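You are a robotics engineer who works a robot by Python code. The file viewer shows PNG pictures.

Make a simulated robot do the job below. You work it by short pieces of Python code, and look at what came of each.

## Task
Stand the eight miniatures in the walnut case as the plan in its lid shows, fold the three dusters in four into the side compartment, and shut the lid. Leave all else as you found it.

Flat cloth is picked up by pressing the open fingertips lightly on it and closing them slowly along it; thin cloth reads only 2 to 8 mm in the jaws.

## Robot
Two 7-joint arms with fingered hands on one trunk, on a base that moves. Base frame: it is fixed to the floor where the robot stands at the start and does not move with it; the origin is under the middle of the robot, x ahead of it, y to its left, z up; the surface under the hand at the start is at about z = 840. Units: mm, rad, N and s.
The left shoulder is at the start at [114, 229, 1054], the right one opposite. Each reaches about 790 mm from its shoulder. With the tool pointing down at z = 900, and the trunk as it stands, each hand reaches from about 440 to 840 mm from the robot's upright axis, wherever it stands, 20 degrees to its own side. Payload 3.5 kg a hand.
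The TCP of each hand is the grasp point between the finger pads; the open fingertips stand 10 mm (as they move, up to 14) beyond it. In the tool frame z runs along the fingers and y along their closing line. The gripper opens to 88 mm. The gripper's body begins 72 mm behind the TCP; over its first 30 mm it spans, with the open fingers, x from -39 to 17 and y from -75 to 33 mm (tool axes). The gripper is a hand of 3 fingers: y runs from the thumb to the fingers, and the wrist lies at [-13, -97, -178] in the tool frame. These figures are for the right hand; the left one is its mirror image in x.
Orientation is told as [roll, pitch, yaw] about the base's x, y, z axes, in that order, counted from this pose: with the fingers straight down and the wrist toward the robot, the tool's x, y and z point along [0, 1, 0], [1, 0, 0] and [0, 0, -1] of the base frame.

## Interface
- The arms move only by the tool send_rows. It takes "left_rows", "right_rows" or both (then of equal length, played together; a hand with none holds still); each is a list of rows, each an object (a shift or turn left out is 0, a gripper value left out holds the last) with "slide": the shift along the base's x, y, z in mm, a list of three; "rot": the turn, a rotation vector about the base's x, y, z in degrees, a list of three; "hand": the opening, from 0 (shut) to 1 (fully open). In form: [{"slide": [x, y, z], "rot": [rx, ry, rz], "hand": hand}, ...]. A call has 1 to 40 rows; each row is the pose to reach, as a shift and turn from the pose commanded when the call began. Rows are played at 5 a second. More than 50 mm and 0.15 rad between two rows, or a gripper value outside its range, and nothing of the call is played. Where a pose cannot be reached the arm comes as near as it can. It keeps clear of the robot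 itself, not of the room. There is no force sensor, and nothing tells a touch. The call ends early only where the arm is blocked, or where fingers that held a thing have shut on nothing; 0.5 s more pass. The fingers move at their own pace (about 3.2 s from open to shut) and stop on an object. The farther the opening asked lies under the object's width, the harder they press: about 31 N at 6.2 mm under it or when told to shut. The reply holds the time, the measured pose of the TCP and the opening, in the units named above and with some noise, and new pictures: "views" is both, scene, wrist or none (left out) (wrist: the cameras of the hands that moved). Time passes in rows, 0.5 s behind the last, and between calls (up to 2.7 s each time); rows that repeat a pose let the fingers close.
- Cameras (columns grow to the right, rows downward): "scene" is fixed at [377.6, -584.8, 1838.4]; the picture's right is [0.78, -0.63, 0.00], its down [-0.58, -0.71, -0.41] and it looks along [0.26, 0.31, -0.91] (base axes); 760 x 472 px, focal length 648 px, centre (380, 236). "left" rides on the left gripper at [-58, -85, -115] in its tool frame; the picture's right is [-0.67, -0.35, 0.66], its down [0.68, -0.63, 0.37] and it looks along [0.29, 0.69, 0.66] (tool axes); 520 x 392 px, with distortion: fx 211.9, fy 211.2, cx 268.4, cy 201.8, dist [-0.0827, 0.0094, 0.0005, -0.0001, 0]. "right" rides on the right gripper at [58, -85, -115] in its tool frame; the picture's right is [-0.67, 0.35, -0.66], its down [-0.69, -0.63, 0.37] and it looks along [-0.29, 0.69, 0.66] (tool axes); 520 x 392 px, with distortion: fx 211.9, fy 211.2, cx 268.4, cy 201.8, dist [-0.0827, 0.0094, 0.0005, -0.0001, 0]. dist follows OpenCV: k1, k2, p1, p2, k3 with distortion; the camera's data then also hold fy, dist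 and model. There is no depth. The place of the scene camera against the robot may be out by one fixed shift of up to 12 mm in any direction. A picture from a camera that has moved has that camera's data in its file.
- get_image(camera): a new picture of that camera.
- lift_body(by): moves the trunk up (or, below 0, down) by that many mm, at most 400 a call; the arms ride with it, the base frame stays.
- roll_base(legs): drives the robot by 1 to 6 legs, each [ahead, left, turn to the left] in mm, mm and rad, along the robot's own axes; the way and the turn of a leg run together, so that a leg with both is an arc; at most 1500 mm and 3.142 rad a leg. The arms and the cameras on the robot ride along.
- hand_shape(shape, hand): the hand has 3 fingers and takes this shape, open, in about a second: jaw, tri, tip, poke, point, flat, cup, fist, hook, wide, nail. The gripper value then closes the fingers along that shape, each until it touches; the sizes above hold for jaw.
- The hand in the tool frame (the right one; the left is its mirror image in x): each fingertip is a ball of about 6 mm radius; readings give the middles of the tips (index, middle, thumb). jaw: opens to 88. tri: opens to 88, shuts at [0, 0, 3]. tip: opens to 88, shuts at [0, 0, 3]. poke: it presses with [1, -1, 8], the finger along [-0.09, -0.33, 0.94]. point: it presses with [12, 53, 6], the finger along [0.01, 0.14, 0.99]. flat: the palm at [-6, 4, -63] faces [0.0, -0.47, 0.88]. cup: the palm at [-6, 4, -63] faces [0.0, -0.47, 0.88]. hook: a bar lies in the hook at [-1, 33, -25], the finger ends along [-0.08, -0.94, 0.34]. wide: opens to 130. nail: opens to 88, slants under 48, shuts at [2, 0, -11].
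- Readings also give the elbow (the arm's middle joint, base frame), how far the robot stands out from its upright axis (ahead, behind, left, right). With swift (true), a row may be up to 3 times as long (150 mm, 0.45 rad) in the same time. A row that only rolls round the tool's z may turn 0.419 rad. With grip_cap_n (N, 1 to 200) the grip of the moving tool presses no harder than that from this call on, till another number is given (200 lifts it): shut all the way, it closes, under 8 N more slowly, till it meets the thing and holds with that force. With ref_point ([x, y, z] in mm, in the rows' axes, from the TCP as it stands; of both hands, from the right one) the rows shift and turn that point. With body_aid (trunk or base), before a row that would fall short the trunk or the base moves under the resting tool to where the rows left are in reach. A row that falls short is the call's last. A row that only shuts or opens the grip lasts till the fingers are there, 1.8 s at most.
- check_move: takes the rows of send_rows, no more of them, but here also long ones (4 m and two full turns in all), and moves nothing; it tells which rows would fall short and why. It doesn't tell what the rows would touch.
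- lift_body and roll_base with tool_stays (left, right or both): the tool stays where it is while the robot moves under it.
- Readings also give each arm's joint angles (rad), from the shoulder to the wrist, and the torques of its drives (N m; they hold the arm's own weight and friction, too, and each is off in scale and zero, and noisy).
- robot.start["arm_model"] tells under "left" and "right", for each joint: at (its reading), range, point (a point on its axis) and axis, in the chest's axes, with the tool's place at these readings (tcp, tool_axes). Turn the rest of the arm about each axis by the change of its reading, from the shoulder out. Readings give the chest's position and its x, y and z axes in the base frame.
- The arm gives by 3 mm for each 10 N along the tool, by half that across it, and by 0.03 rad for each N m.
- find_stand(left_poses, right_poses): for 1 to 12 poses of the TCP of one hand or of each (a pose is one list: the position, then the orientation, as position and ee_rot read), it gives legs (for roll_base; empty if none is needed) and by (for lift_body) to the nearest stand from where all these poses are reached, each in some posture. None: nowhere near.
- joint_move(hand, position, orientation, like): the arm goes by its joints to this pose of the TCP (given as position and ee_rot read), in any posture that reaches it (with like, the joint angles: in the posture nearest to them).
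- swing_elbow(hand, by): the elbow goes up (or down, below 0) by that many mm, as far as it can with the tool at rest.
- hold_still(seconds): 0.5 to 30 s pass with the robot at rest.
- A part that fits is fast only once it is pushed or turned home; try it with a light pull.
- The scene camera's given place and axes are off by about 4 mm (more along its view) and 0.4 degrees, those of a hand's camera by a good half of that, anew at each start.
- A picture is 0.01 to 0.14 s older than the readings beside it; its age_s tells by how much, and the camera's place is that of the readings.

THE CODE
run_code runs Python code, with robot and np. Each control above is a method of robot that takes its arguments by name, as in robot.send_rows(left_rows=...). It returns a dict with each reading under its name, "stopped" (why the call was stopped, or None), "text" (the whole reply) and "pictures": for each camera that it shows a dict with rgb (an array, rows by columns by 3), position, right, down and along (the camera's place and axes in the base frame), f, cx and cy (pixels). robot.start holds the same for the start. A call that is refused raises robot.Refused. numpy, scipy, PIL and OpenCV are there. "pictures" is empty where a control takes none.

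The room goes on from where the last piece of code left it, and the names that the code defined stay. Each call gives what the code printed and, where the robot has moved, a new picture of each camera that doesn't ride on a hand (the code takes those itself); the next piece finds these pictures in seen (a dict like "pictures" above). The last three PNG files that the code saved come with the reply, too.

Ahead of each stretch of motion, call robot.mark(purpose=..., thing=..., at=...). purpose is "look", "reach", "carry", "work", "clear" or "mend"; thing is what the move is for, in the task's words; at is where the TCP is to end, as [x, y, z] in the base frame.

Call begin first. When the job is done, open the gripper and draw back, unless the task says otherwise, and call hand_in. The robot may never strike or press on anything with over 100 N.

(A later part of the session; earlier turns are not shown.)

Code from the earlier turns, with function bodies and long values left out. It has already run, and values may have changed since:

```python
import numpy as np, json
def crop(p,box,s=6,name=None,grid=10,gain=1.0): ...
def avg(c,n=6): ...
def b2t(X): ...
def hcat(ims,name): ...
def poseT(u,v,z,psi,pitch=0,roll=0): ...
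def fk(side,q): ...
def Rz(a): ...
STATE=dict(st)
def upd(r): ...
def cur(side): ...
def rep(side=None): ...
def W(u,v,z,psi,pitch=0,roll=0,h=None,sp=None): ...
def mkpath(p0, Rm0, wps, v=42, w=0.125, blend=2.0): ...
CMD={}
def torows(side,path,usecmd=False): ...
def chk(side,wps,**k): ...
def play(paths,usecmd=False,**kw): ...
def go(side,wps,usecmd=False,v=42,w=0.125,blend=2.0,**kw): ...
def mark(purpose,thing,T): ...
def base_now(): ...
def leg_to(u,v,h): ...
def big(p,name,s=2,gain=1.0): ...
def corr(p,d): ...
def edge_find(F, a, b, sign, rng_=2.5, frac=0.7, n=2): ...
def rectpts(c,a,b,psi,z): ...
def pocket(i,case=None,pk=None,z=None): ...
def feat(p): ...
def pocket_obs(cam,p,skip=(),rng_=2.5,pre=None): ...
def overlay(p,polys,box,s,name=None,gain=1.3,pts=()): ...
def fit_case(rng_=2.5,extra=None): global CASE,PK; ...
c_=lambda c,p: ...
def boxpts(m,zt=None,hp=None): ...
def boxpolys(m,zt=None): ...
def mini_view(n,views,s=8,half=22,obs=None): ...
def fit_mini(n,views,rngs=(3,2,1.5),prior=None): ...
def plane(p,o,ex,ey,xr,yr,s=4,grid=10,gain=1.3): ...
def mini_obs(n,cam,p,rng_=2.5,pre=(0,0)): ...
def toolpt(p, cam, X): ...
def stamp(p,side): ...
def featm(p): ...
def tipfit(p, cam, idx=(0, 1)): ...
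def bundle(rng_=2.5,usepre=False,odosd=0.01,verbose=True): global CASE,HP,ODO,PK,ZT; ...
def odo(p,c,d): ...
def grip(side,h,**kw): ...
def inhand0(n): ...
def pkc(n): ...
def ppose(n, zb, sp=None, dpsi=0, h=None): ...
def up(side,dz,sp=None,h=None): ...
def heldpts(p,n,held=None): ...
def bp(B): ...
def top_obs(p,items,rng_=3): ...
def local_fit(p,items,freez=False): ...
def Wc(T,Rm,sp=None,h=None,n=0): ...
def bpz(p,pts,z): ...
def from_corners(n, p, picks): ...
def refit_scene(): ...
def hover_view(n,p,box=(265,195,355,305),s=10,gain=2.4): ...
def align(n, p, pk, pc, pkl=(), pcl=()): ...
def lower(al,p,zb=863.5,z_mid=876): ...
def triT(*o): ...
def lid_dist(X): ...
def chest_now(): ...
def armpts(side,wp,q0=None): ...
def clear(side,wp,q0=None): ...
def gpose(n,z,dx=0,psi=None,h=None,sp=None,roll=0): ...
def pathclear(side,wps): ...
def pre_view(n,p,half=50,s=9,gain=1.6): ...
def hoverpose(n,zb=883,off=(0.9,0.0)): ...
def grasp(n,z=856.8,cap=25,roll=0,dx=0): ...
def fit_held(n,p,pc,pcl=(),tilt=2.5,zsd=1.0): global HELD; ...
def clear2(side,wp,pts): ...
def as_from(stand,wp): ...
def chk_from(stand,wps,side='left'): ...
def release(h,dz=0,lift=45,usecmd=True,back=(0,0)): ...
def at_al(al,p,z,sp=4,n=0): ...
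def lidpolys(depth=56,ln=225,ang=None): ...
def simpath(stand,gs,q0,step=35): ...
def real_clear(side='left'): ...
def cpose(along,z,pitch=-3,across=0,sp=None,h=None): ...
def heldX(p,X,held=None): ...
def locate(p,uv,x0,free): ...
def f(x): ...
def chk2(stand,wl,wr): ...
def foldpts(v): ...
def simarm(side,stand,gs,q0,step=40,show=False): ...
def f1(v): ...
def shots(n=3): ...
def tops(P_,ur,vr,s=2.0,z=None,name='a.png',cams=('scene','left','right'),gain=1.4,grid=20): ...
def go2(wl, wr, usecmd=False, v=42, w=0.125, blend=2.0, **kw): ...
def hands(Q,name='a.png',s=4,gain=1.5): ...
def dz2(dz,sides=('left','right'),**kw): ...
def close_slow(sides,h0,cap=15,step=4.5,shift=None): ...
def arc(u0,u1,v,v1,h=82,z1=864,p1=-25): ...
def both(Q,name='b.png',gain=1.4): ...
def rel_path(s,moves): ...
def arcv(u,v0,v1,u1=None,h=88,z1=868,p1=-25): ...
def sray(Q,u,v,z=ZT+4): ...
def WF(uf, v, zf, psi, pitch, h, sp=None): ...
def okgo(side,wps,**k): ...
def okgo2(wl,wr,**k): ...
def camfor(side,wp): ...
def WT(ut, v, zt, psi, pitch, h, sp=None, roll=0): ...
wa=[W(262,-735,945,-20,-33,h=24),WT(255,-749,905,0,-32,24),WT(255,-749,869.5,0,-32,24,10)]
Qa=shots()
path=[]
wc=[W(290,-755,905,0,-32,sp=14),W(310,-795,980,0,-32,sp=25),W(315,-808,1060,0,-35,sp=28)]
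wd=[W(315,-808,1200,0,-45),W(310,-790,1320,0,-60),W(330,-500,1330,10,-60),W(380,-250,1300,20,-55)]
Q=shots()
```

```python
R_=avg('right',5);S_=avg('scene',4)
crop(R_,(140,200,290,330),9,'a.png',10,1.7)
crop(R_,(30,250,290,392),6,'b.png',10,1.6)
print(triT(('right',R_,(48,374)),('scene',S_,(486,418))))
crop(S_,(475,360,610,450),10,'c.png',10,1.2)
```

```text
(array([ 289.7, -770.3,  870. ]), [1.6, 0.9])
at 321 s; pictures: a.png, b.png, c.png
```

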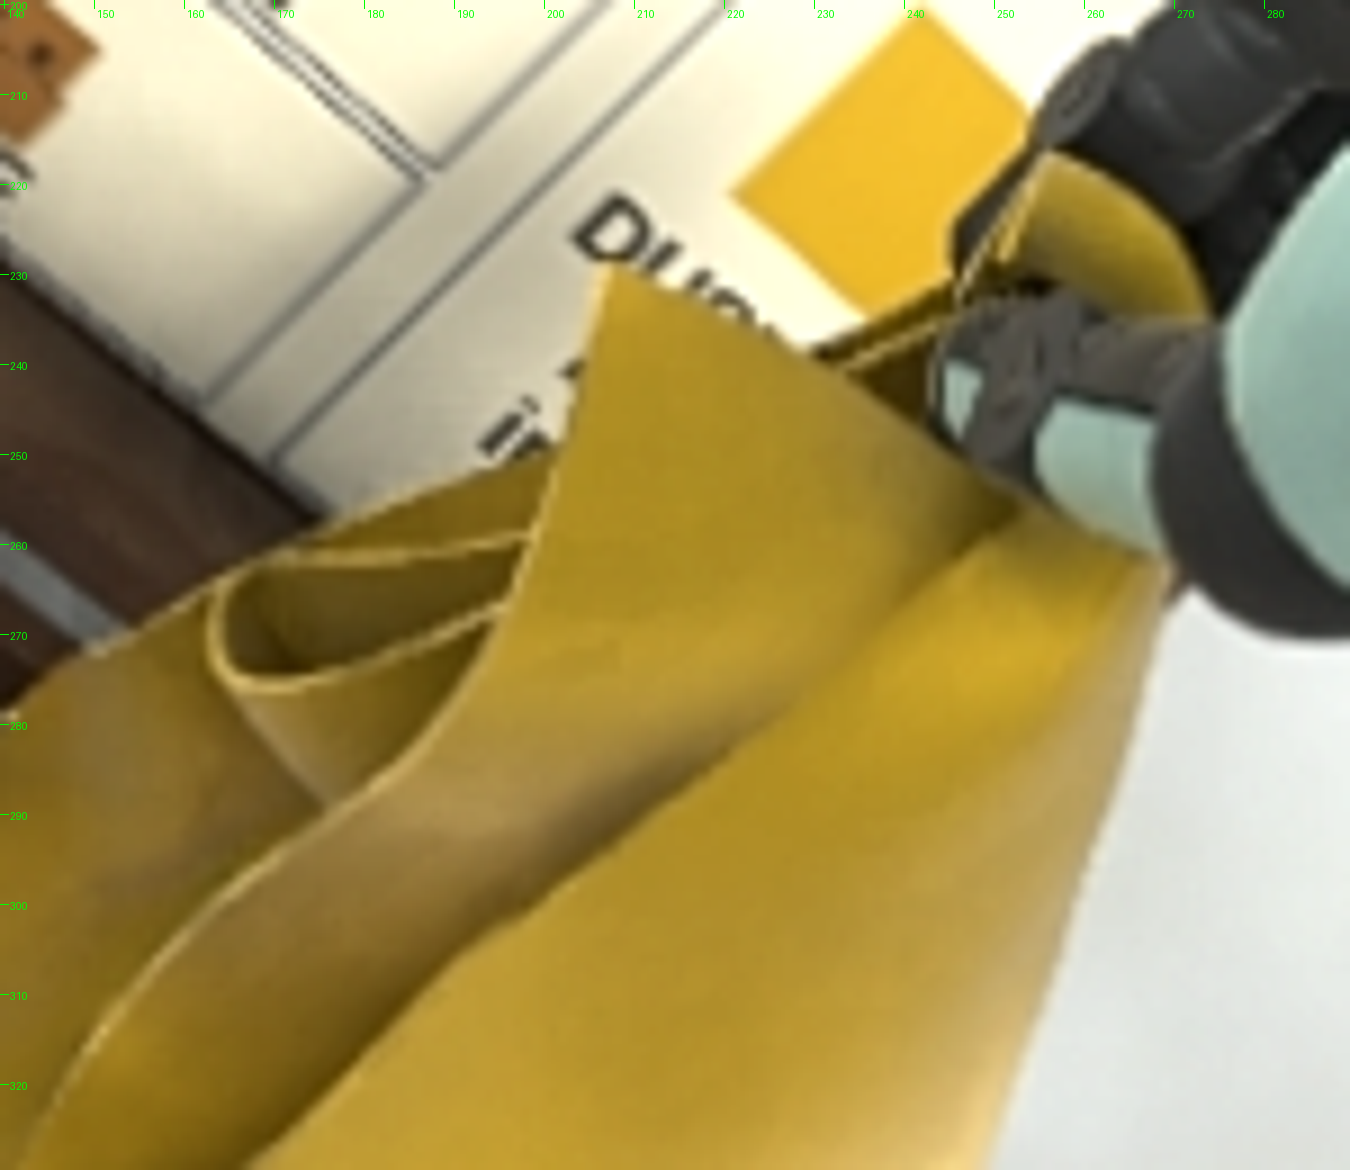

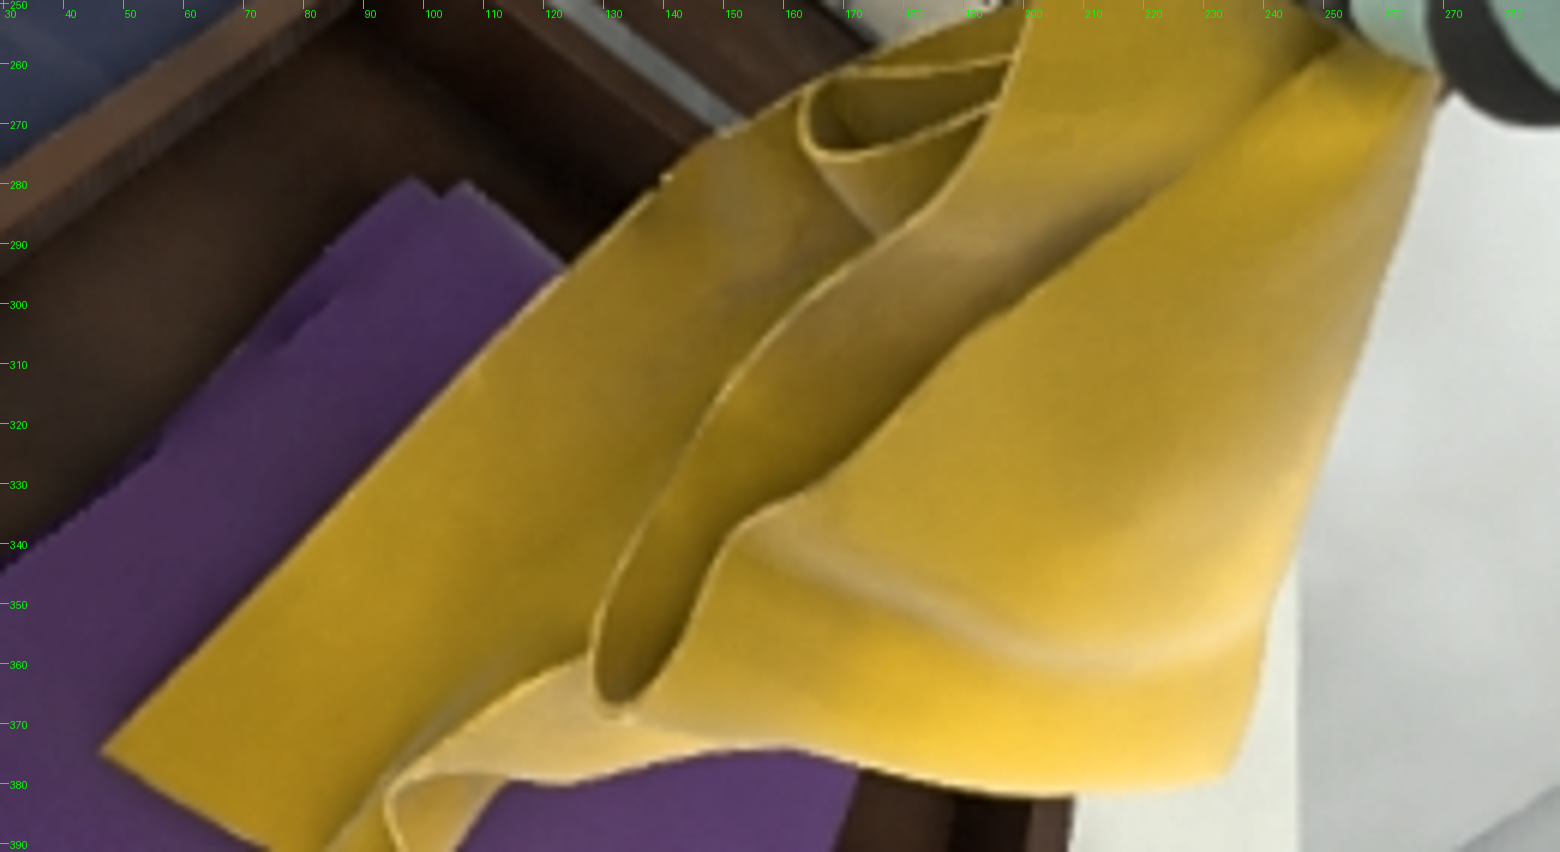

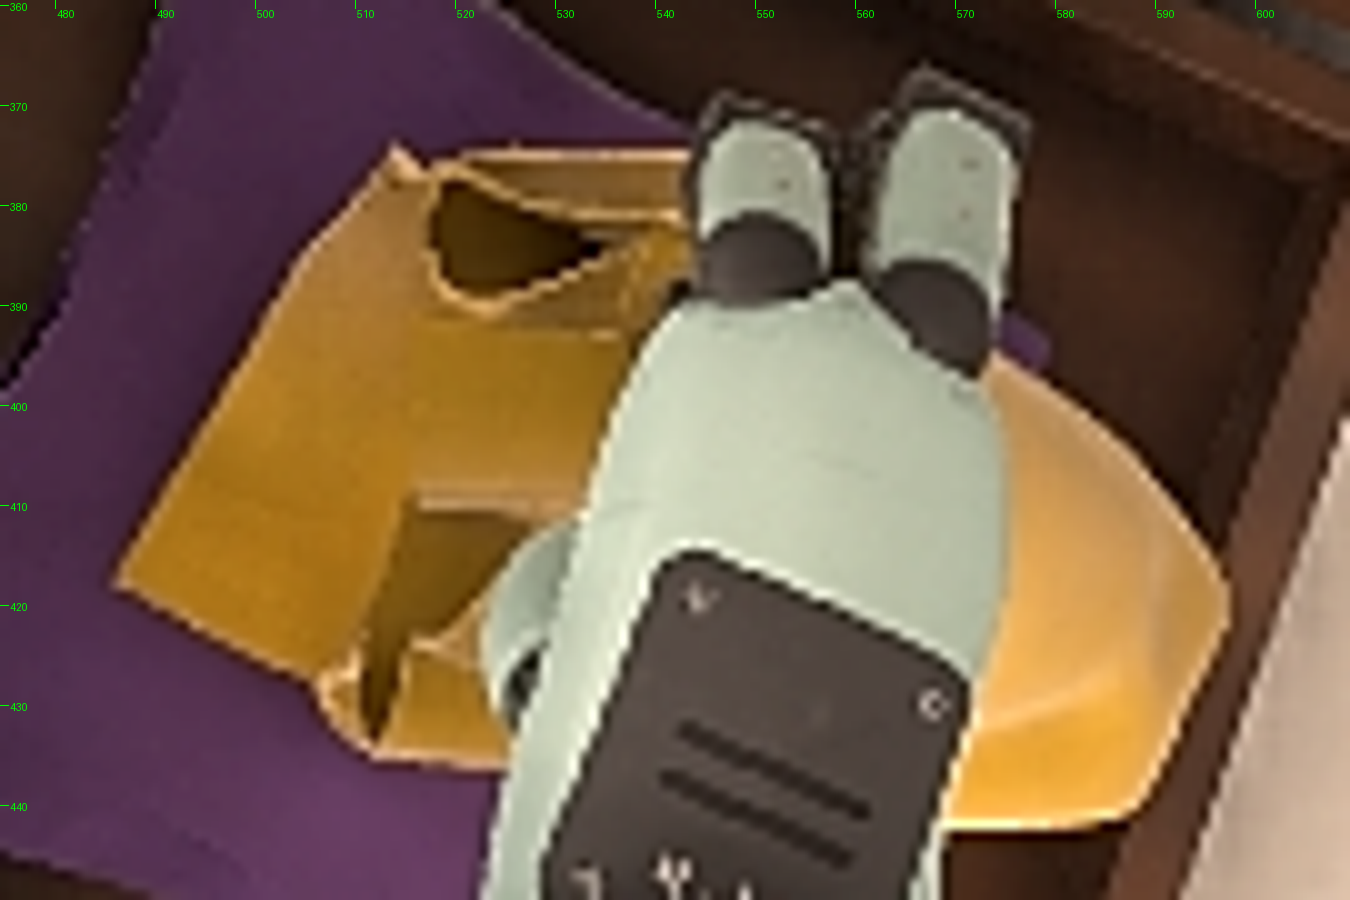

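```python
cands={
'A':[W(315,-805,1160,0,-35),W(320,-770,1250,5,-40),W(330,-600,1255,30,-35),W(330,-420,1245,60,-25),W(315,-340,1160,85,-12),W(305,-335,1090,90,-5),W(305,-200,960,90,0),W(305,-60,860,90,0)],
'B':[W(315,-805,1160,0,-30),W(320,-770,1250,15,-30),W(330,-600,1255,45,-25),W(330,-420,1245,70,-20),W(315,-340,1160,90,-12),W(305,-335,1090,90,-5),W(305,-200,960,90,0),W(305,-60,860,90,0)],
'C':[W(315,-805,1160,-10,-35),W(320,-770,1250,-10,-40),W(330,-600,1255,0,-40),W(330,-420,1245,20,-35),W(315,-340,1160,60,-20),W(305,-335,1090,90,-5),W(305,-200,960,90,0),W(305,-60,860,90,0)],
}
def dense(side,wps,n=40):
    P=mkpath(*cur(side),wps);idx=np.unique(np.linspace(0,len(P)-1,min(n,len(P))).round().astype(int))
    return [dict(p=P[i][0],R=P[i][1]) for i in idx]
def simq(side,wps):
    q=STATE[side+'_joint angles'];P=mkpath(*cur(side),wps)
    for i,(p,Rm,h) in enumerate(P):
        q,e,m,pts=armpts(side,dict(p=p,R=Rm),q)
        if i%4==3 or i==len(P)-1:print('  ',b2t(p).round(),q.round(2),round(e,1),pts[3].round())
for k,w in cands.items():
    print(k,chk2(None,None,dense('right',w)))
simq('right',cands['A'])
```

```text
A ok
B ok
C right hand would fall short: row 6, 7, 8, 9, 10, 11, 12, 13, 14, 15, 16, 17, 20, 21, 22, 23, 24, 25, 26, 27, 28, 29, 30, 31, 32, 33, 34, 35 (row 6: joint 2, 7 at its end 
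   [ 316. -796. 1181.] [ 0.69  2.38 -0.47  1.49 -0.43  0.49  2.48] 0.3 [-141. -739. 1226.]
   [ 325. -680. 1253.] [ 0.47  2.34  0.05  1.38 -0.57  0.76  2.47] 0.2 [-113. -735. 1228.]
   [ 330. -518. 1250.] [-0.3   2.37  1.1   1.24 -0.81  1.08  2.39] 0.2 [ -30. -714. 1216.]
   [ 324. -389. 1213.] [-0.67  2.56  1.57  1.02 -0.93  1.44  2.08] 96.1 [  32. -673. 1200.]
   [ 307. -331. 1101.] [-0.8   2.56  1.57  1.15 -0.98  1.52  1.85] 188.1 [  45. -678. 1179.]
   [ 305. -223.  982.] [-0.94  2.56  1.57  1.39 -1.07  1.14  2.17] 327.6 [  56. -684. 1156.]
   [305. -93. 883.] [-1.05  2.56  1.56  1.51 -1.31  0.83  2.61] 540.6 [  62. -690. 1136.]
   [305. -60. 860.] [-1.07  2.56  1.56  1.53 -1.41  0.78  2.74] 597.2 [  63. -691. 1132.]
at 321 s; pictures: scene
```

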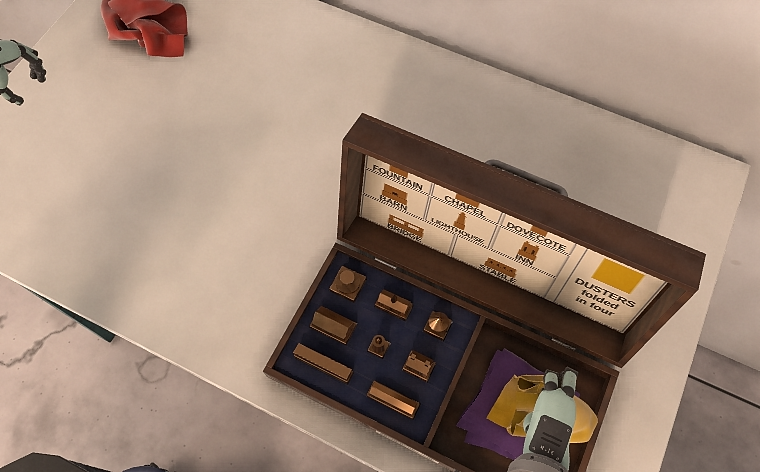

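```python
def jpath(side,q1,n=7):
    q0=np.array(STATE[side+'_joint angles']);c,Cm=chest_now()
    for t in np.linspace(0,1,n):
        o=fk(side,q0+(np.array(q1)-q0)*t);z=b2t(Cm@o[1][:,2])
        print('     ',b2t(Cm@o[0]+c).round(),'toolz',z.round(2),'elb',b2t(Cm@o[2][3]+c).round())
for g in ((318,-790,1245,10,-25),(318,-790,1245,20,-15)):
    for q0 in ([1.5,1.7,-0.8,1.6,2.2,-1.3,0.4],[1.0,1.6,-0.3,1.6,2.2,-1.3,0.4],[0.8,1.6,-0.1,1.6,-1,1,2.5]):
        q,e,m,pts=armpts('right',W(*g),np.array(q0));print(g,q.round(2),round(e,1),round(m,2),pts[3].round())
        if e<1:jpath('right',q,5)
```

```text
(318, -790, 1245, 10, -25) [ 1.85  1.61 -0.51  1.03  2.14 -1.77  0.33] 0.0 0.73 [  -7. -771. 1139.]
      [ 313. -806. 1065.] toolz [ 0.58 -0.   -0.81] elb [-146. -759. 1202.]
      [ 345. -882. 1198.] toolz [ 0.81 -0.27 -0.52] elb [-131. -784. 1164.]
      [ 334. -931. 1233.] toolz [ 0.7  -0.37 -0.6 ] elb [ -96. -795. 1136.]
      [ 333. -891. 1223.] toolz [ 0.55 -0.15 -0.82] elb [ -52. -790. 1127.]
      [ 318. -790. 1245.] toolz [ 0.42  0.07 -0.91] elb [  -7. -771. 1139.]
(318, -790, 1245, 10, -25) [ 1.76  1.53 -0.28  1.03  2.05 -1.88  0.38] 0.0 0.81 [  10. -766. 1129.]
      [ 313. -806. 1065.] toolz [ 0.58 -0.   -0.81] elb [-146. -759. 1202.]
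      [ 350. -874. 1209.] toolz [ 0.82 -0.28 -0.5 ] elb [-126. -785. 1162.]
      [ 337. -923. 1250.] toolz [ 0.72 -0.39 -0.58] elb [ -88. -795. 1132.]
      [ 333. -886. 1235.] toolz [ 0.56 -0.15 -0.82] elb [ -39. -789. 1120.]
      [ 318. -790. 1245.] toolz [ 0.42  0.07 -0.91] elb [  10. -766. 1129.]
(318, -790, 1245, 10, -25) [ 1.89  1.63 -0.59  1.03 -2.04  1.73  2.4 ] 0.1 0.61 [ -12. -771. 1142.]
      [ 313. -806. 1065.] toolz [ 0.58 -0.   -0.81] elb [-146. -759. 1202.]
      [ 326. -769. 1129.] toolz [ 0.62  0.12 -0.77] elb [-132. -784. 1164.]
      [ 326. -766. 1171.] toolz [ 0.59  0.12 -0.8 ] elb [ -99. -795. 1137.]
      [ 325. -781. 1207.] toolz [ 0.52  0.06 -0.85] elb [ -55. -791. 1129.]
      [ 318. -790. 1245.] toolz [ 0.42  0.07 -0.91] elb [ -12. -771. 1142.]
(318, -790, 1245, 20, -15) [ 2.21  1.37 -0.58  0.55  2.14 -2.19  0.21] 0.1 0.51 [  37. -721. 1186.]
      [ 313. -806. 1065.] toolz [ 0.58 -0.   -0.81] elb [-146. -759. 1202.]
      [ 336. -934. 1227.] toolz [ 0.79 -0.4  -0.46] elb [-121. -790. 1152.]
      [  314. -1001.  1234.] toolz [ 0.6  -0.44 -0.67] elb [ -66. -794. 1126.]
      [ 327. -926. 1206.] toolz [ 0.38 -0.06 -0.92] elb [  -4. -770. 1138.]
      [ 318. -790. 1245.] toolz [ 0.24  0.09 -0.97] elb [  37. -721. 1186.]
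(318, -790, 1245, 20, -15) [ 2.19  1.35 -0.5   0.54  2.09 -2.22  0.22] 0.1 0.51 [  40. -719. 1185.]
      [ 313. -806. 1065.] toolz [ 0.58 -0.   -0.81] elb [-146. -759. 1202.]
      [ 337. -931. 1234.] toolz [ 0.8  -0.4  -0.45] elb [-120. -790. 1152.]
      [  311. -1000.  1244.] toolz [ 0.61 -0.45 -0.65] elb [ -64. -794. 1126.]
      [ 325. -927. 1212.] toolz [ 0.39 -0.07 -0.92] elb [  -2. -769. 1137.]
      [ 318. -790. 1245.] toolz [ 0.24  0.09 -0.97] elb [  40. -719. 1185.]
(318, -790, 1245, 20, -15) [ 2.36  1.45 -1.11  0.56 -2.06  2.01  1.92] 0.1 0.52 [  19. -726. 1197.]
      [ 313. -806. 1065.] toolz [ 0.58 -0.   -0.81] elb [-146. -759. 1202.]
      [ 328. -812. 1126.] toolz [ 0.64  0.09 -0.76] elb [-126. -790. 1151.]
      [ 339. -822. 1153.] toolz [ 0.58  0.09 -0.81] elb [ -73. -795. 1127.]
      [ 343. -819. 1185.] toolz [ 0.43  0.06 -0.9 ] elb [ -15. -773. 1143.]
      [ 318. -790. 1245.] toolz [ 0.24  0.09 -0.97] elb [  19. -726. 1197.]
at 321 s; pictures: none, as the robot has not moved
```

```python
for g in ((325,-700,1260,10,-30),(330,-600,1260,20,-30),(330,-600,1260,5,-35),(330,-500,1260,20,-35)):
    q,e,m,pts=armpts('right',W(*g),np.array([1.8,1.4,-0.5,1.3,2.1,-1.7,0.6]));print(g,q.round(2),round(e,1),round(m,2),pts[3].round())
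    jpath('right',q,7)
```

```text
(325, -700, 1260, 10, -30) [ 1.74  1.58 -0.39  1.37  2.01 -1.66  0.61] 0.0 0.85 [-1.000e+00 -7.720e+02  1.128e+03]
      [ 313. -806. 1065.] toolz [ 0.58 -0.   -0.81] elb [-146. -759. 1202.]
      [ 349. -824. 1149.] toolz [ 0.78 -0.11 -0.61] elb [-136. -777. 1176.]
      [ 360. -845. 1204.] toolz [ 0.83 -0.21 -0.52] elb [-118. -789. 1152.]
      [ 361. -849. 1228.] toolz [ 0.79 -0.23 -0.57] elb [ -93. -795. 1135.]
      [ 360. -822. 1235.] toolz [ 0.71 -0.15 -0.69] elb [ -64. -794. 1124.]
      [ 351. -767. 1242.] toolz [ 0.6  -0.01 -0.8 ] elb [ -32. -786. 1121.]
      [ 325. -700. 1260.] toolz [ 0.49  0.09 -0.87] elb [-1.000e+00 -7.720e+02  1.128e+03]
(330, -600, 1260, 20, -30) [ 1.81  1.46 -0.43  1.49  2.03 -1.65  0.7 ] 0.0 0.84 [  31. -754. 1129.]
      [ 313. -806. 1065.] toolz [ 0.58 -0.   -0.81] elb [-146. -759. 1202.]
      [ 353. -811. 1139.] toolz [ 0.78 -0.06 -0.62] elb [-133. -780. 1171.]
      [ 372. -816. 1188.] toolz [ 0.84 -0.12 -0.54] elb [-110. -792. 1145.]
      [ 382. -800. 1210.] toolz [ 0.81 -0.11 -0.58] elb [ -78. -796. 1125.]
      [ 384. -752. 1221.] toolz [ 0.72 -0.   -0.69] elb [ -41. -791. 1116.]
      [ 369. -679. 1236.] toolz [ 0.59  0.12 -0.8 ] elb [  -4. -777. 1117.]
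      [ 330. -600. 1260.] toolz [ 0.47  0.17 -0.87] elb [  31. -754. 1129.]
(330, -600, 1260, 5, -35) [ 1.84  1.53 -0.54  1.69  1.76 -1.6   1.02] 0.0 0.82 [  14. -762. 1135.]
      [ 313. -806. 1065.] toolz [ 0.58 -0.   -0.81] elb [-146. -759. 1202.]
      [ 350. -801. 1130.] toolz [ 0.77 -0.04 -0.64] elb [-136. -778. 1173.]
      [ 369. -795. 1178.] toolz [ 0.84 -0.08 -0.54] elb [-115. -791. 1148.]
      [ 378. -775. 1207.] toolz [ 0.83 -0.09 -0.55] elb [ -87. -796. 1130.]
      [ 379. -732. 1224.] toolz [ 0.77 -0.04 -0.63] elb [ -53. -793. 1121.]
      [ 364. -670. 1240.] toolz [ 0.68  0.03 -0.74] elb [ -18. -781. 1123.]
      [ 330. -600. 1260.] toolz [ 0.57  0.05 -0.82] elb [  14. -762. 1135.]
(330, -500, 1260, 20, -35) [ 1.9   1.36 -0.54  1.71  1.81 -1.55  0.98] 0.0 0.81 [  57. -733. 1136.]
      [ 313. -806. 1065.] toolz [ 0.58 -0.   -0.81] elb [-146. -759. 1202.]
      [ 356. -792. 1124.] toolz [ 0.77  0.   -0.64] elb [-130. -782. 1167.]
      [ 382. -772. 1167.] toolz [ 0.84 -0.   -0.55] elb [-102. -795. 1138.]
      [ 398. -733. 1194.] toolz [ 0.83  0.03 -0.56] elb [ -64. -796. 1118.]
      [ 400. -669. 1215.] toolz [ 0.76  0.11 -0.64] elb [ -22. -786. 1110.]
      [ 379. -585. 1236.] toolz [ 0.65  0.19 -0.73] elb [  20. -764. 1117.]
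      [ 330. -500. 1260.] toolz [ 0.54  0.2  -0.82] elb [  57. -733. 1136.]
at 321 s; pictures: none, as the robot has not moved
```

```python
g=(320,-610,1268,15,-30)
q,e,m,pts=armpts('right',W(*g),np.array([1.8,1.4,-0.5,1.3,2.1,-1.7,0.6]))
ps=poseT(*g)
r=upd(robot.joint_move(hand='right',position=[float(x) for x in ps[:3]],orientation=[float(x) for x in ps[3:]],like=[float(x) for x in q]));CMD.clear();rep('right')
Q=shots()
both(Q,'a.png',1.2);crop(Q['scene'],(260,240,640,472),4,'b.png',20,1.3)
```

```text
Traceback (most recent call last):
  File "code171", line 4, in <module>
    r=upd(robot.joint_move(hand='right',position=[float(x) for x in ps[:3]],orientation=[float(x) for x in ps[3:]],like=[float(x) for x in q]));CMD.clear();rep('right')
          ~~~~~~~~~~~~~~~~^^^^^^^^^^^^^^^^^^^^^^^^^^^^^^^^^^^^^^^^^^^^^^^^^^^^^^^^^^^^^^^^^^^^^^^^^^^^^^^^^^^^^^^^^^^^^^^^^^^^^^^^^^^^^^^^^^^^
Refused: it found no way there; nothing moved
at 321 s; pictures: scene
```

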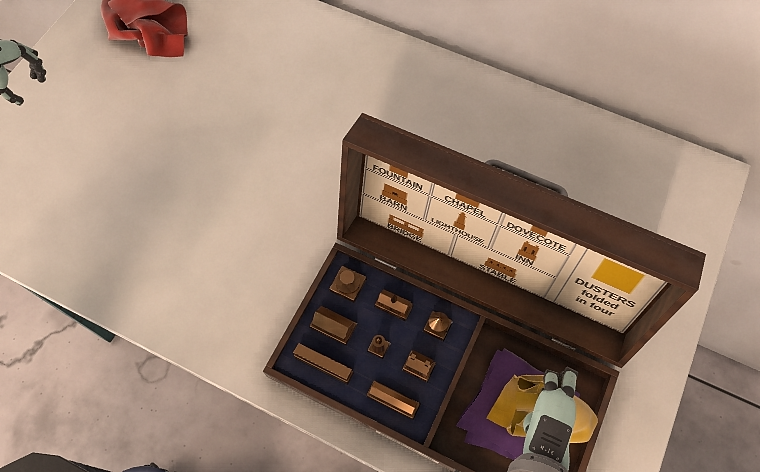

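```python
wB=[W(315,-805,1160,0,-30),W(320,-775,1250,15,-30)]
okgo('right',wB)
Q=shots()
both(Q,'a.png',1.2);crop(Q['scene'],(260,240,640,472),4,'b.png',20,1.3)
```

```text
right T [ 320.  -775.2 1250. ] roll,pitch,psi [  0.2 -29.8  14.6] w 4.9 q [ 0.21  2.42 -0.    0.94 -0.4   1.15  2.11] elbT [ -84. -718. 1238.]
t 322.8 stopped None
at 324 s; pictures: scene, a.png, b.png
```

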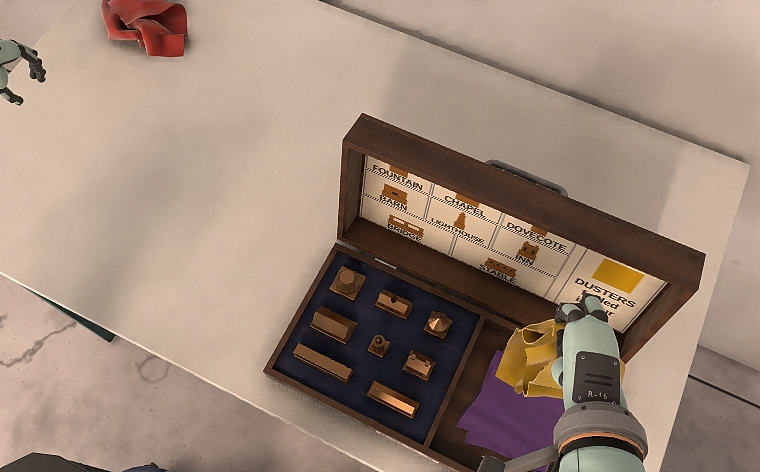

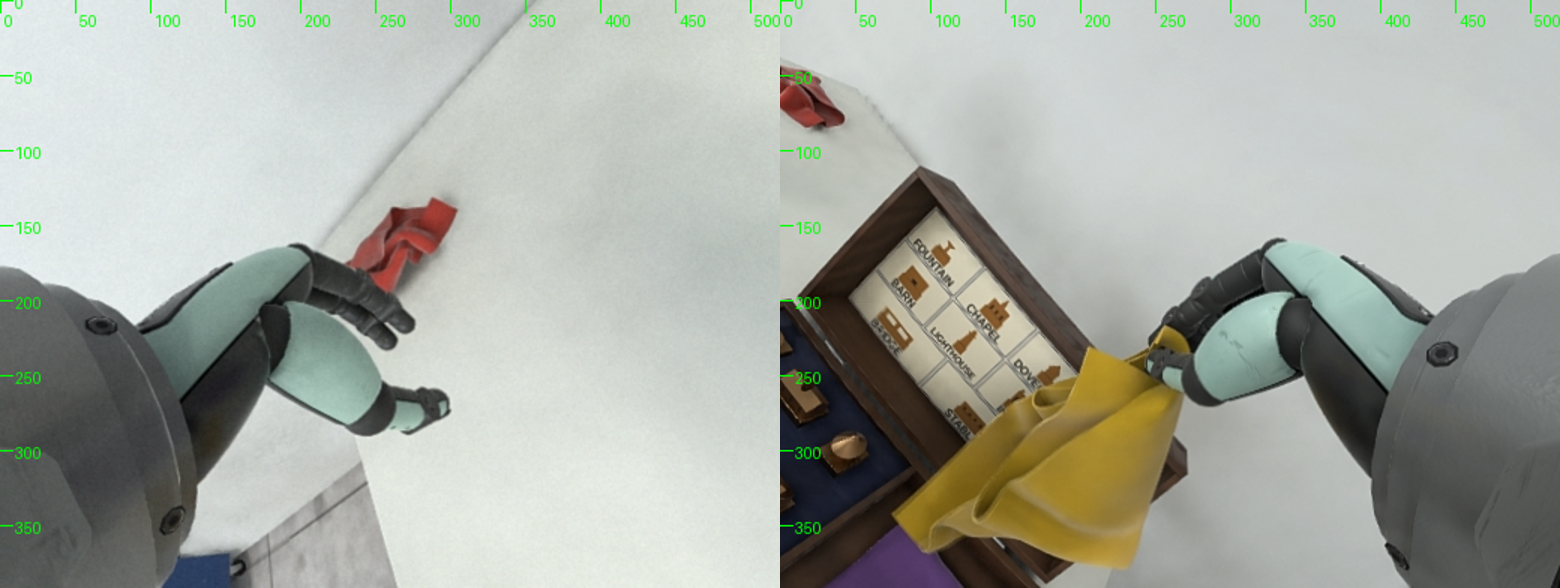

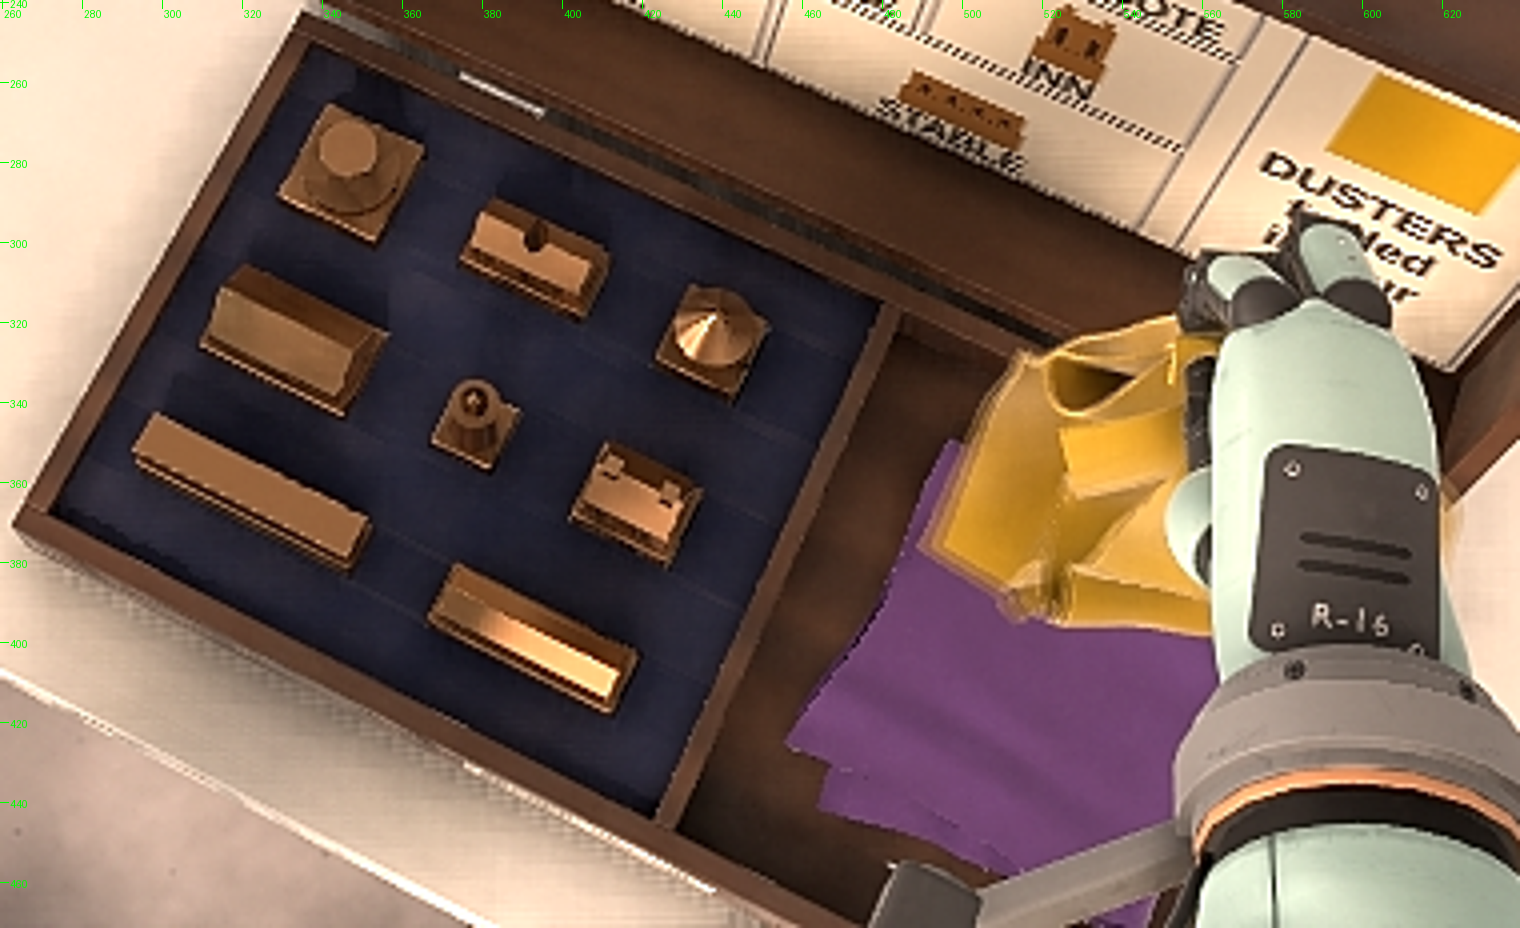

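```python
print(triT(('right',Q['right'],(75,342)),('scene',Q['scene'],(492,376))))
for g in ((330,-600,1250,15,-30),(330,-400,1220,45,-25),(330,-340,1180,60,-15),(330,-340,1200,30,-25)):
    q,e,m,pts=armpts('right',W(*g),np.array([1.9,1.1,-0.7,1.5,2.1,-1.7,0.6]));print(g,q.round(2),round(e,1),round(m,2),pts[3].round())
    jpath('right',q,7)
```

```text
(array([ 304.4, -743.2, 1043.2]), [0.1, 0.1])
(330, -600, 1250, 15, -30) [ 1.82  1.52 -0.52  1.57  1.97 -1.59  0.8 ] 0.0 0.9 [  17. -761. 1133.]
      [ 316. -773. 1254.] toolz [ 0.48  0.13 -0.87] elb [ -83. -716. 1239.]
      [ 319. -809. 1333.] toolz [ 0.86  0.14 -0.5 ] elb [-110. -749. 1211.]
      [ 313. -862. 1375.] toolz [ 0.98  0.03 -0.18] elb [-115. -776. 1176.]
      [ 326. -890. 1358.] toolz [ 0.98 -0.08 -0.16] elb [ -99. -792. 1143.]
      [ 361. -847. 1310.] toolz [ 0.92 -0.01 -0.39] elb [ -66. -795. 1121.]
      [ 373. -732. 1269.] toolz [ 0.73  0.16 -0.66] elb [ -24. -785. 1117.]
      [ 330. -600. 1250.] toolz [ 0.48  0.13 -0.87] elb [  17. -761. 1133.]
(330, -400, 1220, 45, -25) [ 1.91  1.1  -0.54  1.54  2.07 -1.6   0.69] 0.0 0.79 [ 112. -678. 1125.]
      [ 316. -773. 1254.] toolz [ 0.48  0.13 -0.87] elb [ -83. -716. 1239.]
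      [ 323. -826. 1316.] toolz [ 0.86  0.18 -0.47] elb [-106. -762. 1195.]
      [ 337. -880. 1329.] toolz [ 0.98  0.1  -0.17] elb [ -96. -791. 1142.]
      [ 386. -874. 1288.] toolz [ 0.98  0.07 -0.2 ] elb [ -56. -799. 1098.]
      [ 442. -760. 1240.] toolz [ 0.86  0.27 -0.43] elb [   4. -782. 1077.]
      [ 431. -569. 1223.] toolz [ 0.56  0.46 -0.7 ] elb [  66. -741. 1087.]
      [ 330. -400. 1220.] toolz [ 0.3   0.3  -0.91] elb [ 112. -678. 1125.]
(330, -340, 1180, 60, -15) [ 1.93  0.87 -0.55  1.37  2.21 -1.79  0.55] 0.0 0.66 [ 147. -619. 1117.]
      [ 316. -773. 1254.] toolz [ 0.48  0.13 -0.87] elb [ -83. -716. 1239.]
      [ 323. -849. 1313.] toolz [ 0.88  0.16 -0.44] elb [-104. -768. 1185.]
      [ 345. -921. 1303.] toolz [ 0.99  0.03 -0.17] elb [ -85. -797. 1123.]
      [ 414. -904. 1230.] toolz [ 0.96  0.05 -0.28] elb [ -32. -797. 1073.]
      [ 482. -747. 1170.] toolz [ 0.76  0.34 -0.55] elb [  40. -765. 1053.]
      [ 456. -518. 1164.] toolz [ 0.35  0.5  -0.79] elb [ 107. -703. 1070.]
      [ 330. -340. 1180.] toolz [ 0.13  0.22 -0.97] elb [ 147. -619. 1117.]
(330, -340, 1200, 30, -25) [ 2.05  1.04 -0.79  1.7   1.78 -1.58  1.15] 0.0 0.82 [ 119. -652. 1151.]
      [ 316. -773. 1254.] toolz [ 0.48  0.13 -0.87] elb [ -83. -716. 1239.]
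      [ 325. -827. 1297.] toolz [ 0.83  0.21 -0.52] elb [-107. -764. 1192.]
      [ 352. -863. 1298.] toolz [ 0.96  0.18 -0.23] elb [ -94. -794. 1136.]
      [ 410. -830. 1263.] toolz [ 0.96  0.19 -0.21] elb [ -46. -798. 1093.]
      [ 461. -696. 1229.] toolz [ 0.85  0.35 -0.4 ] elb [  20. -774. 1079.]
      [ 438. -501. 1214.] toolz [ 0.58  0.45 -0.68] elb [  82. -723. 1100.]
      [ 330. -340. 1200.] toolz [ 0.37  0.21 -0.91] elb [ 119. -652. 1151.]
at 324 s; pictures: none, as the robot has not moved
```

```python
g=(325,-600,1235,15,-30)
q,e,m,pts=armpts('right',W(*g),np.array([1.8,1.4,-0.5,1.3,2.1,-1.7,0.6]))
ps=poseT(*g)
try:
    r=upd(robot.joint_move(hand='right',position=[float(x) for x in ps[:3]],orientation=[float(x) for x in ps[3:]],like=[float(x) for x in q]));CMD.clear();rep('right')
except robot.Refused as ex:
    print('refused',ex)
    for k,w in (('rows',[W(330,-600,1225,45,-25),W(330,-420,1200,70,-20),W(315,-340,1140,90,-12),W(305,-335,1060,90,-5),W(305,-200,940,90,0),W(305,-60,860,90,0)]),):
        print(chk2(None,None,dense('right',w)))
Q=shots()
both(Q,'a.png',1.2)
```

```text
refused it found no way there; nothing moved
right hand would fall short: row 9, 10, 11, 12, 13, 14, 15, 16, 17, 18, 19, 20, 21, 22, 23, 24 (row 9: joint 2 at its end (1 is at the shoulder); short by 5.0 mm and 0.01
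at 324 s; pictures: scene, a.png
```

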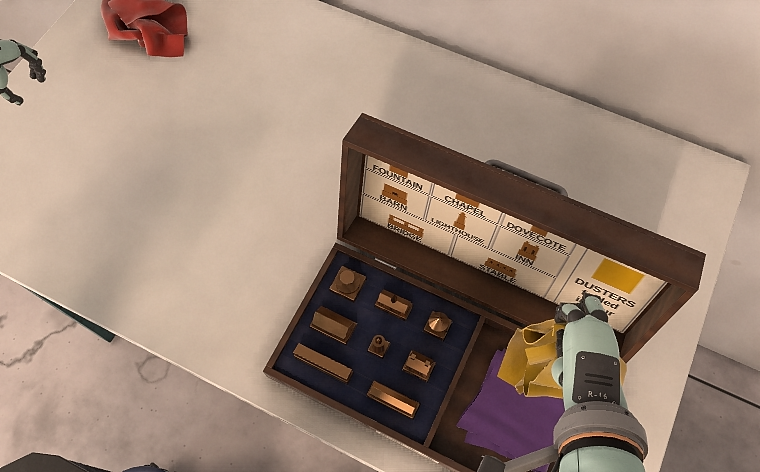

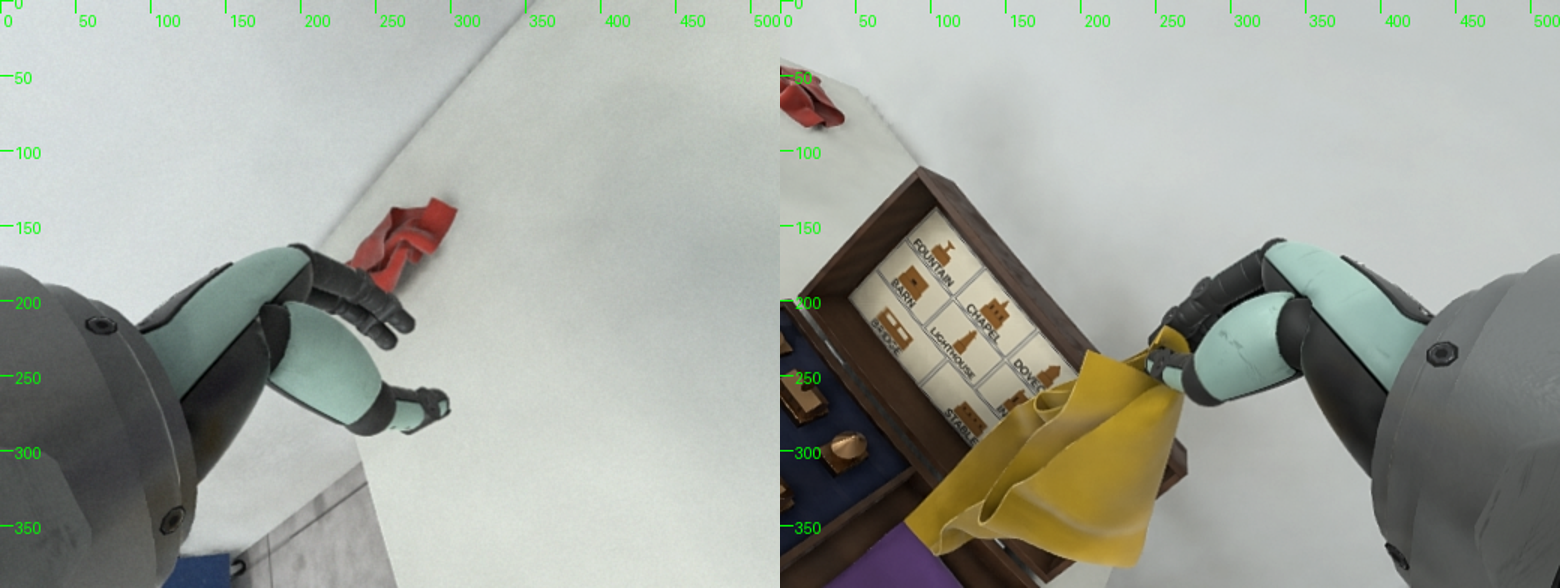

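```python
r=upd(robot.swing_elbow(hand='right',by=-110));CMD.clear();rep('right');print(r['text'][-300:])
wR=[W(330,-600,1200,40,-25),W(330,-420,1170,70,-18),W(315,-340,1120,90,-10),W(305,-335,1060,90,-5),W(305,-200,940,90,0),W(305,-60,860,90,0)]
print(chk2(None,None,dense('right',wR)));simq('right',wR)
```

```text
right T [ 319.6 -775.5 1249. ] roll,pitch,psi [  0.3 -29.8  14.5] w 4.9 q [-1.01  2.16  2.18  0.93 -1.76  1.52  2.39] elbT [ -41. -765. 1154.]
t 326.2 stopped None
oached as far as the arm can: row 1
trunk travel left (down, up): [-118.0, 337.0]
robot x, y, heading: [-106.5, -358.5, 0.441]
stands out: [720.0, 240.0, 530.0, 600.0]
chest position: [-49.2, -332.3, 1030.2]
chest axes: [[0.8648, 0.4047, -0.2972], [-0.4237, 0.9058, 0.0005], [0.2694, 0.1254, 0.9548]]
right hand would fall short: row 10, 11, 12, 13, 14, 15, 16, 17, 18, 19, 20, 21, 22, 23, 24 (row 10: joint 2 at its end (1 is at the shoulder); short by 16.0 mm and 0.052
   [ 326. -659. 1217.] [-0.29  2.18  1.04  1.17 -1.04  1.24  2.34] 0.1 [ -56. -754. 1185.]
   [ 330. -500. 1183.] [-0.59  2.41  1.34  1.2  -0.86  1.29  2.14] 0.3 [   3. -709. 1196.]
   [ 320. -368. 1137.] [-0.79  2.56  1.57  1.07 -0.92  1.53  1.84] 139.2 [  44. -678. 1183.]
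   [ 305. -292. 1022.] [-0.91  2.56  1.57  1.32 -1.    1.29  1.98] 222.7 [  54. -683. 1162.]
   [ 305. -165.  920.] [-1.02  2.56  1.57  1.47 -1.18  0.96  2.38] 423.7 [  60. -688. 1143.]
   [305. -60. 860.] [-1.08  2.56  1.56  1.53 -1.41  0.77  2.74] 597.9 [  63. -691. 1133.]
at 326 s; pictures: scene
```

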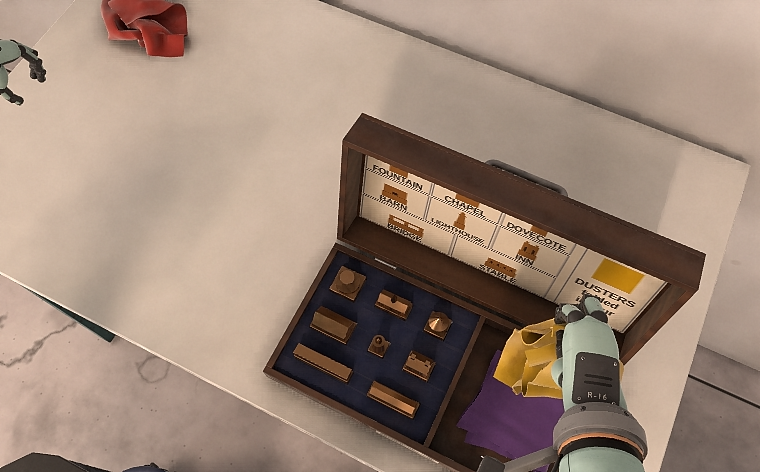

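```python
Q=shots();R_=avg('right',3);S_=avg('scene',3)
hcat([crop(R_,(60,240,220,392),6,None,10,1.5),crop(S_,(480,300,600,410),8,None,10,1.3)],'a.png')
for w in ([W(330,-560,1250,15,-30)],[W(330,-520,1250,15,-30)],[W(330,-520,1250,30,-30)],[W(330,-520,1250,0,-30)],[W(370,-480,1250,15,-35)]):
    print(b2t(w[0]['p']).round(),chk2(None,None,dense('right',w))[:100])
```

```text
[ 330. -560. 1250.] ok
[ 330. -520. 1250.] right hand would fall short: row 8, 9 (row 8: joint 2, 7 at its end (1 is at the shoulder); short by
[ 330. -520. 1250.] ok
[ 330. -520. 1250.] right hand would fall short: row 5, 6, 7, 8, 9 (row 5: joint 1, 7 at its end (1 is at the shoulder);
[ 370. -480. 1250.] right hand would fall short: row 8, 9, 10 (row 8: joint 2, 7 at its end (1 is at the shoulder); shor
at 327 s; pictures: scene, a.png
```

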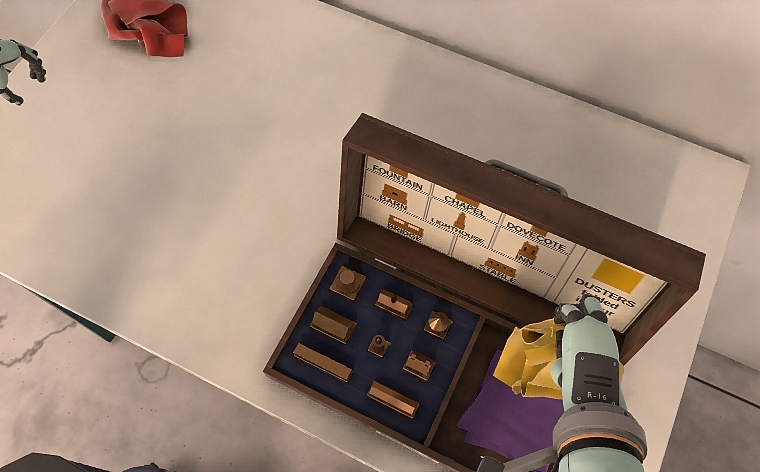

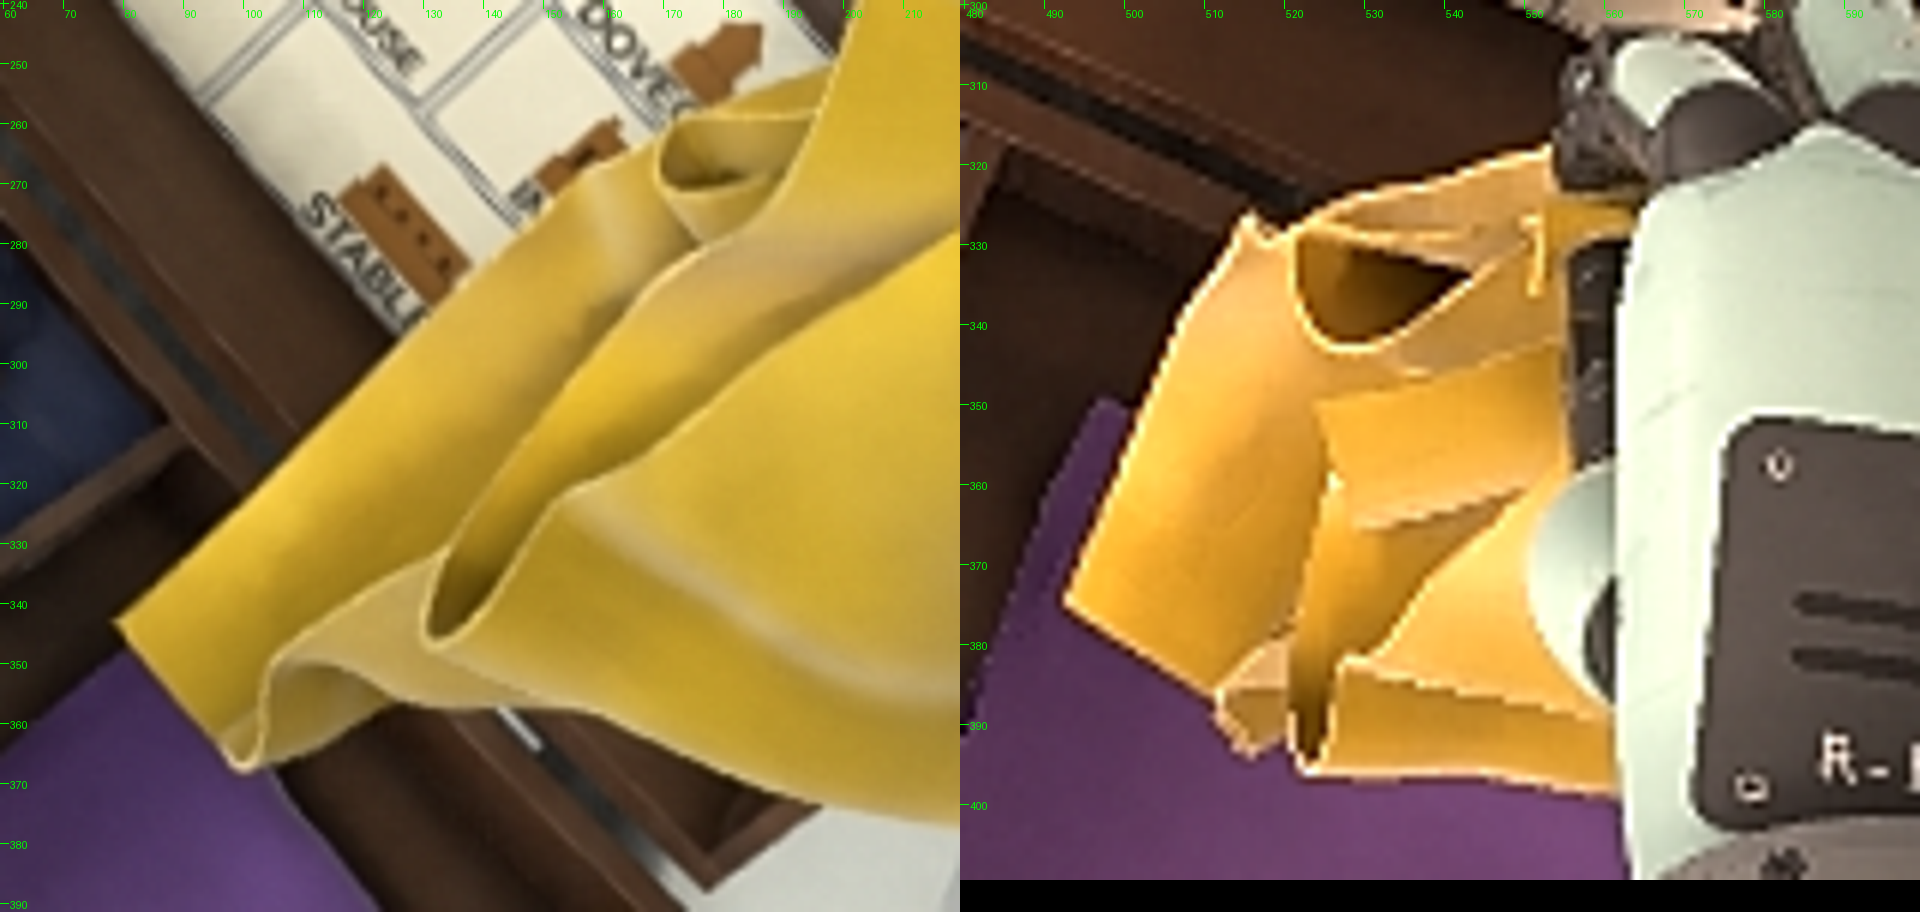

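```python
A=triT(('right',R_,(78.5,343.5)),('scene',S_,(492.3,374.8)));print(A)
B=triT(('right',R_,(157,267)),('scene',S_,(515.5,326.5)));print(B)
C=triT(('right',R_,(100,368)),('scene',S_,(515,394)));print(C)
D=triT(('right',R_,(207,229)),('scene',S_,(524,350)));print(D)
def edge_pt(uvA,cA,pA,lineB,cB,pB):
    # a pixel on an edge in one picture against that edge's line in another
    best=None
    for t in np.linspace(0,1,200):
        uv=np.array(lineB[0])*(1-t)+np.array(lineB[1])*t
        X,e=triT((cA,pA,uvA),(cB,pB,tuple(uv)))
        if best is None or sum(e)<best[0]:best=(sum(e),X,round(t,2))
    return best
print(edge_pt((100,321),'right',R_,((492.3,374.8),(507,339)),'scene',S_))
print(edge_pt((90,356.5),'right',R_,((492.3,374.8),(511,386.5)),'scene',S_))
```

```text
(array([ 309.3, -744.8, 1032.8]), [1.5, 1.1])
(array([ 337.7, -740.3, 1149.9]), [1.2, 1.1])
(array([ 288.7, -774.1, 1075. ]), [1.7, 1.3])
(array([ 286.4, -748.5, 1246.2]), [1.5, 1.0])
(0.0, array([ 331.2, -742.5, 1047.3]), np.float64(0.54))
(0.0, array([ 301.7, -763.2, 1049.2]), np.float64(0.81))
at 327 s; pictures: none, as the robot has not moved
```

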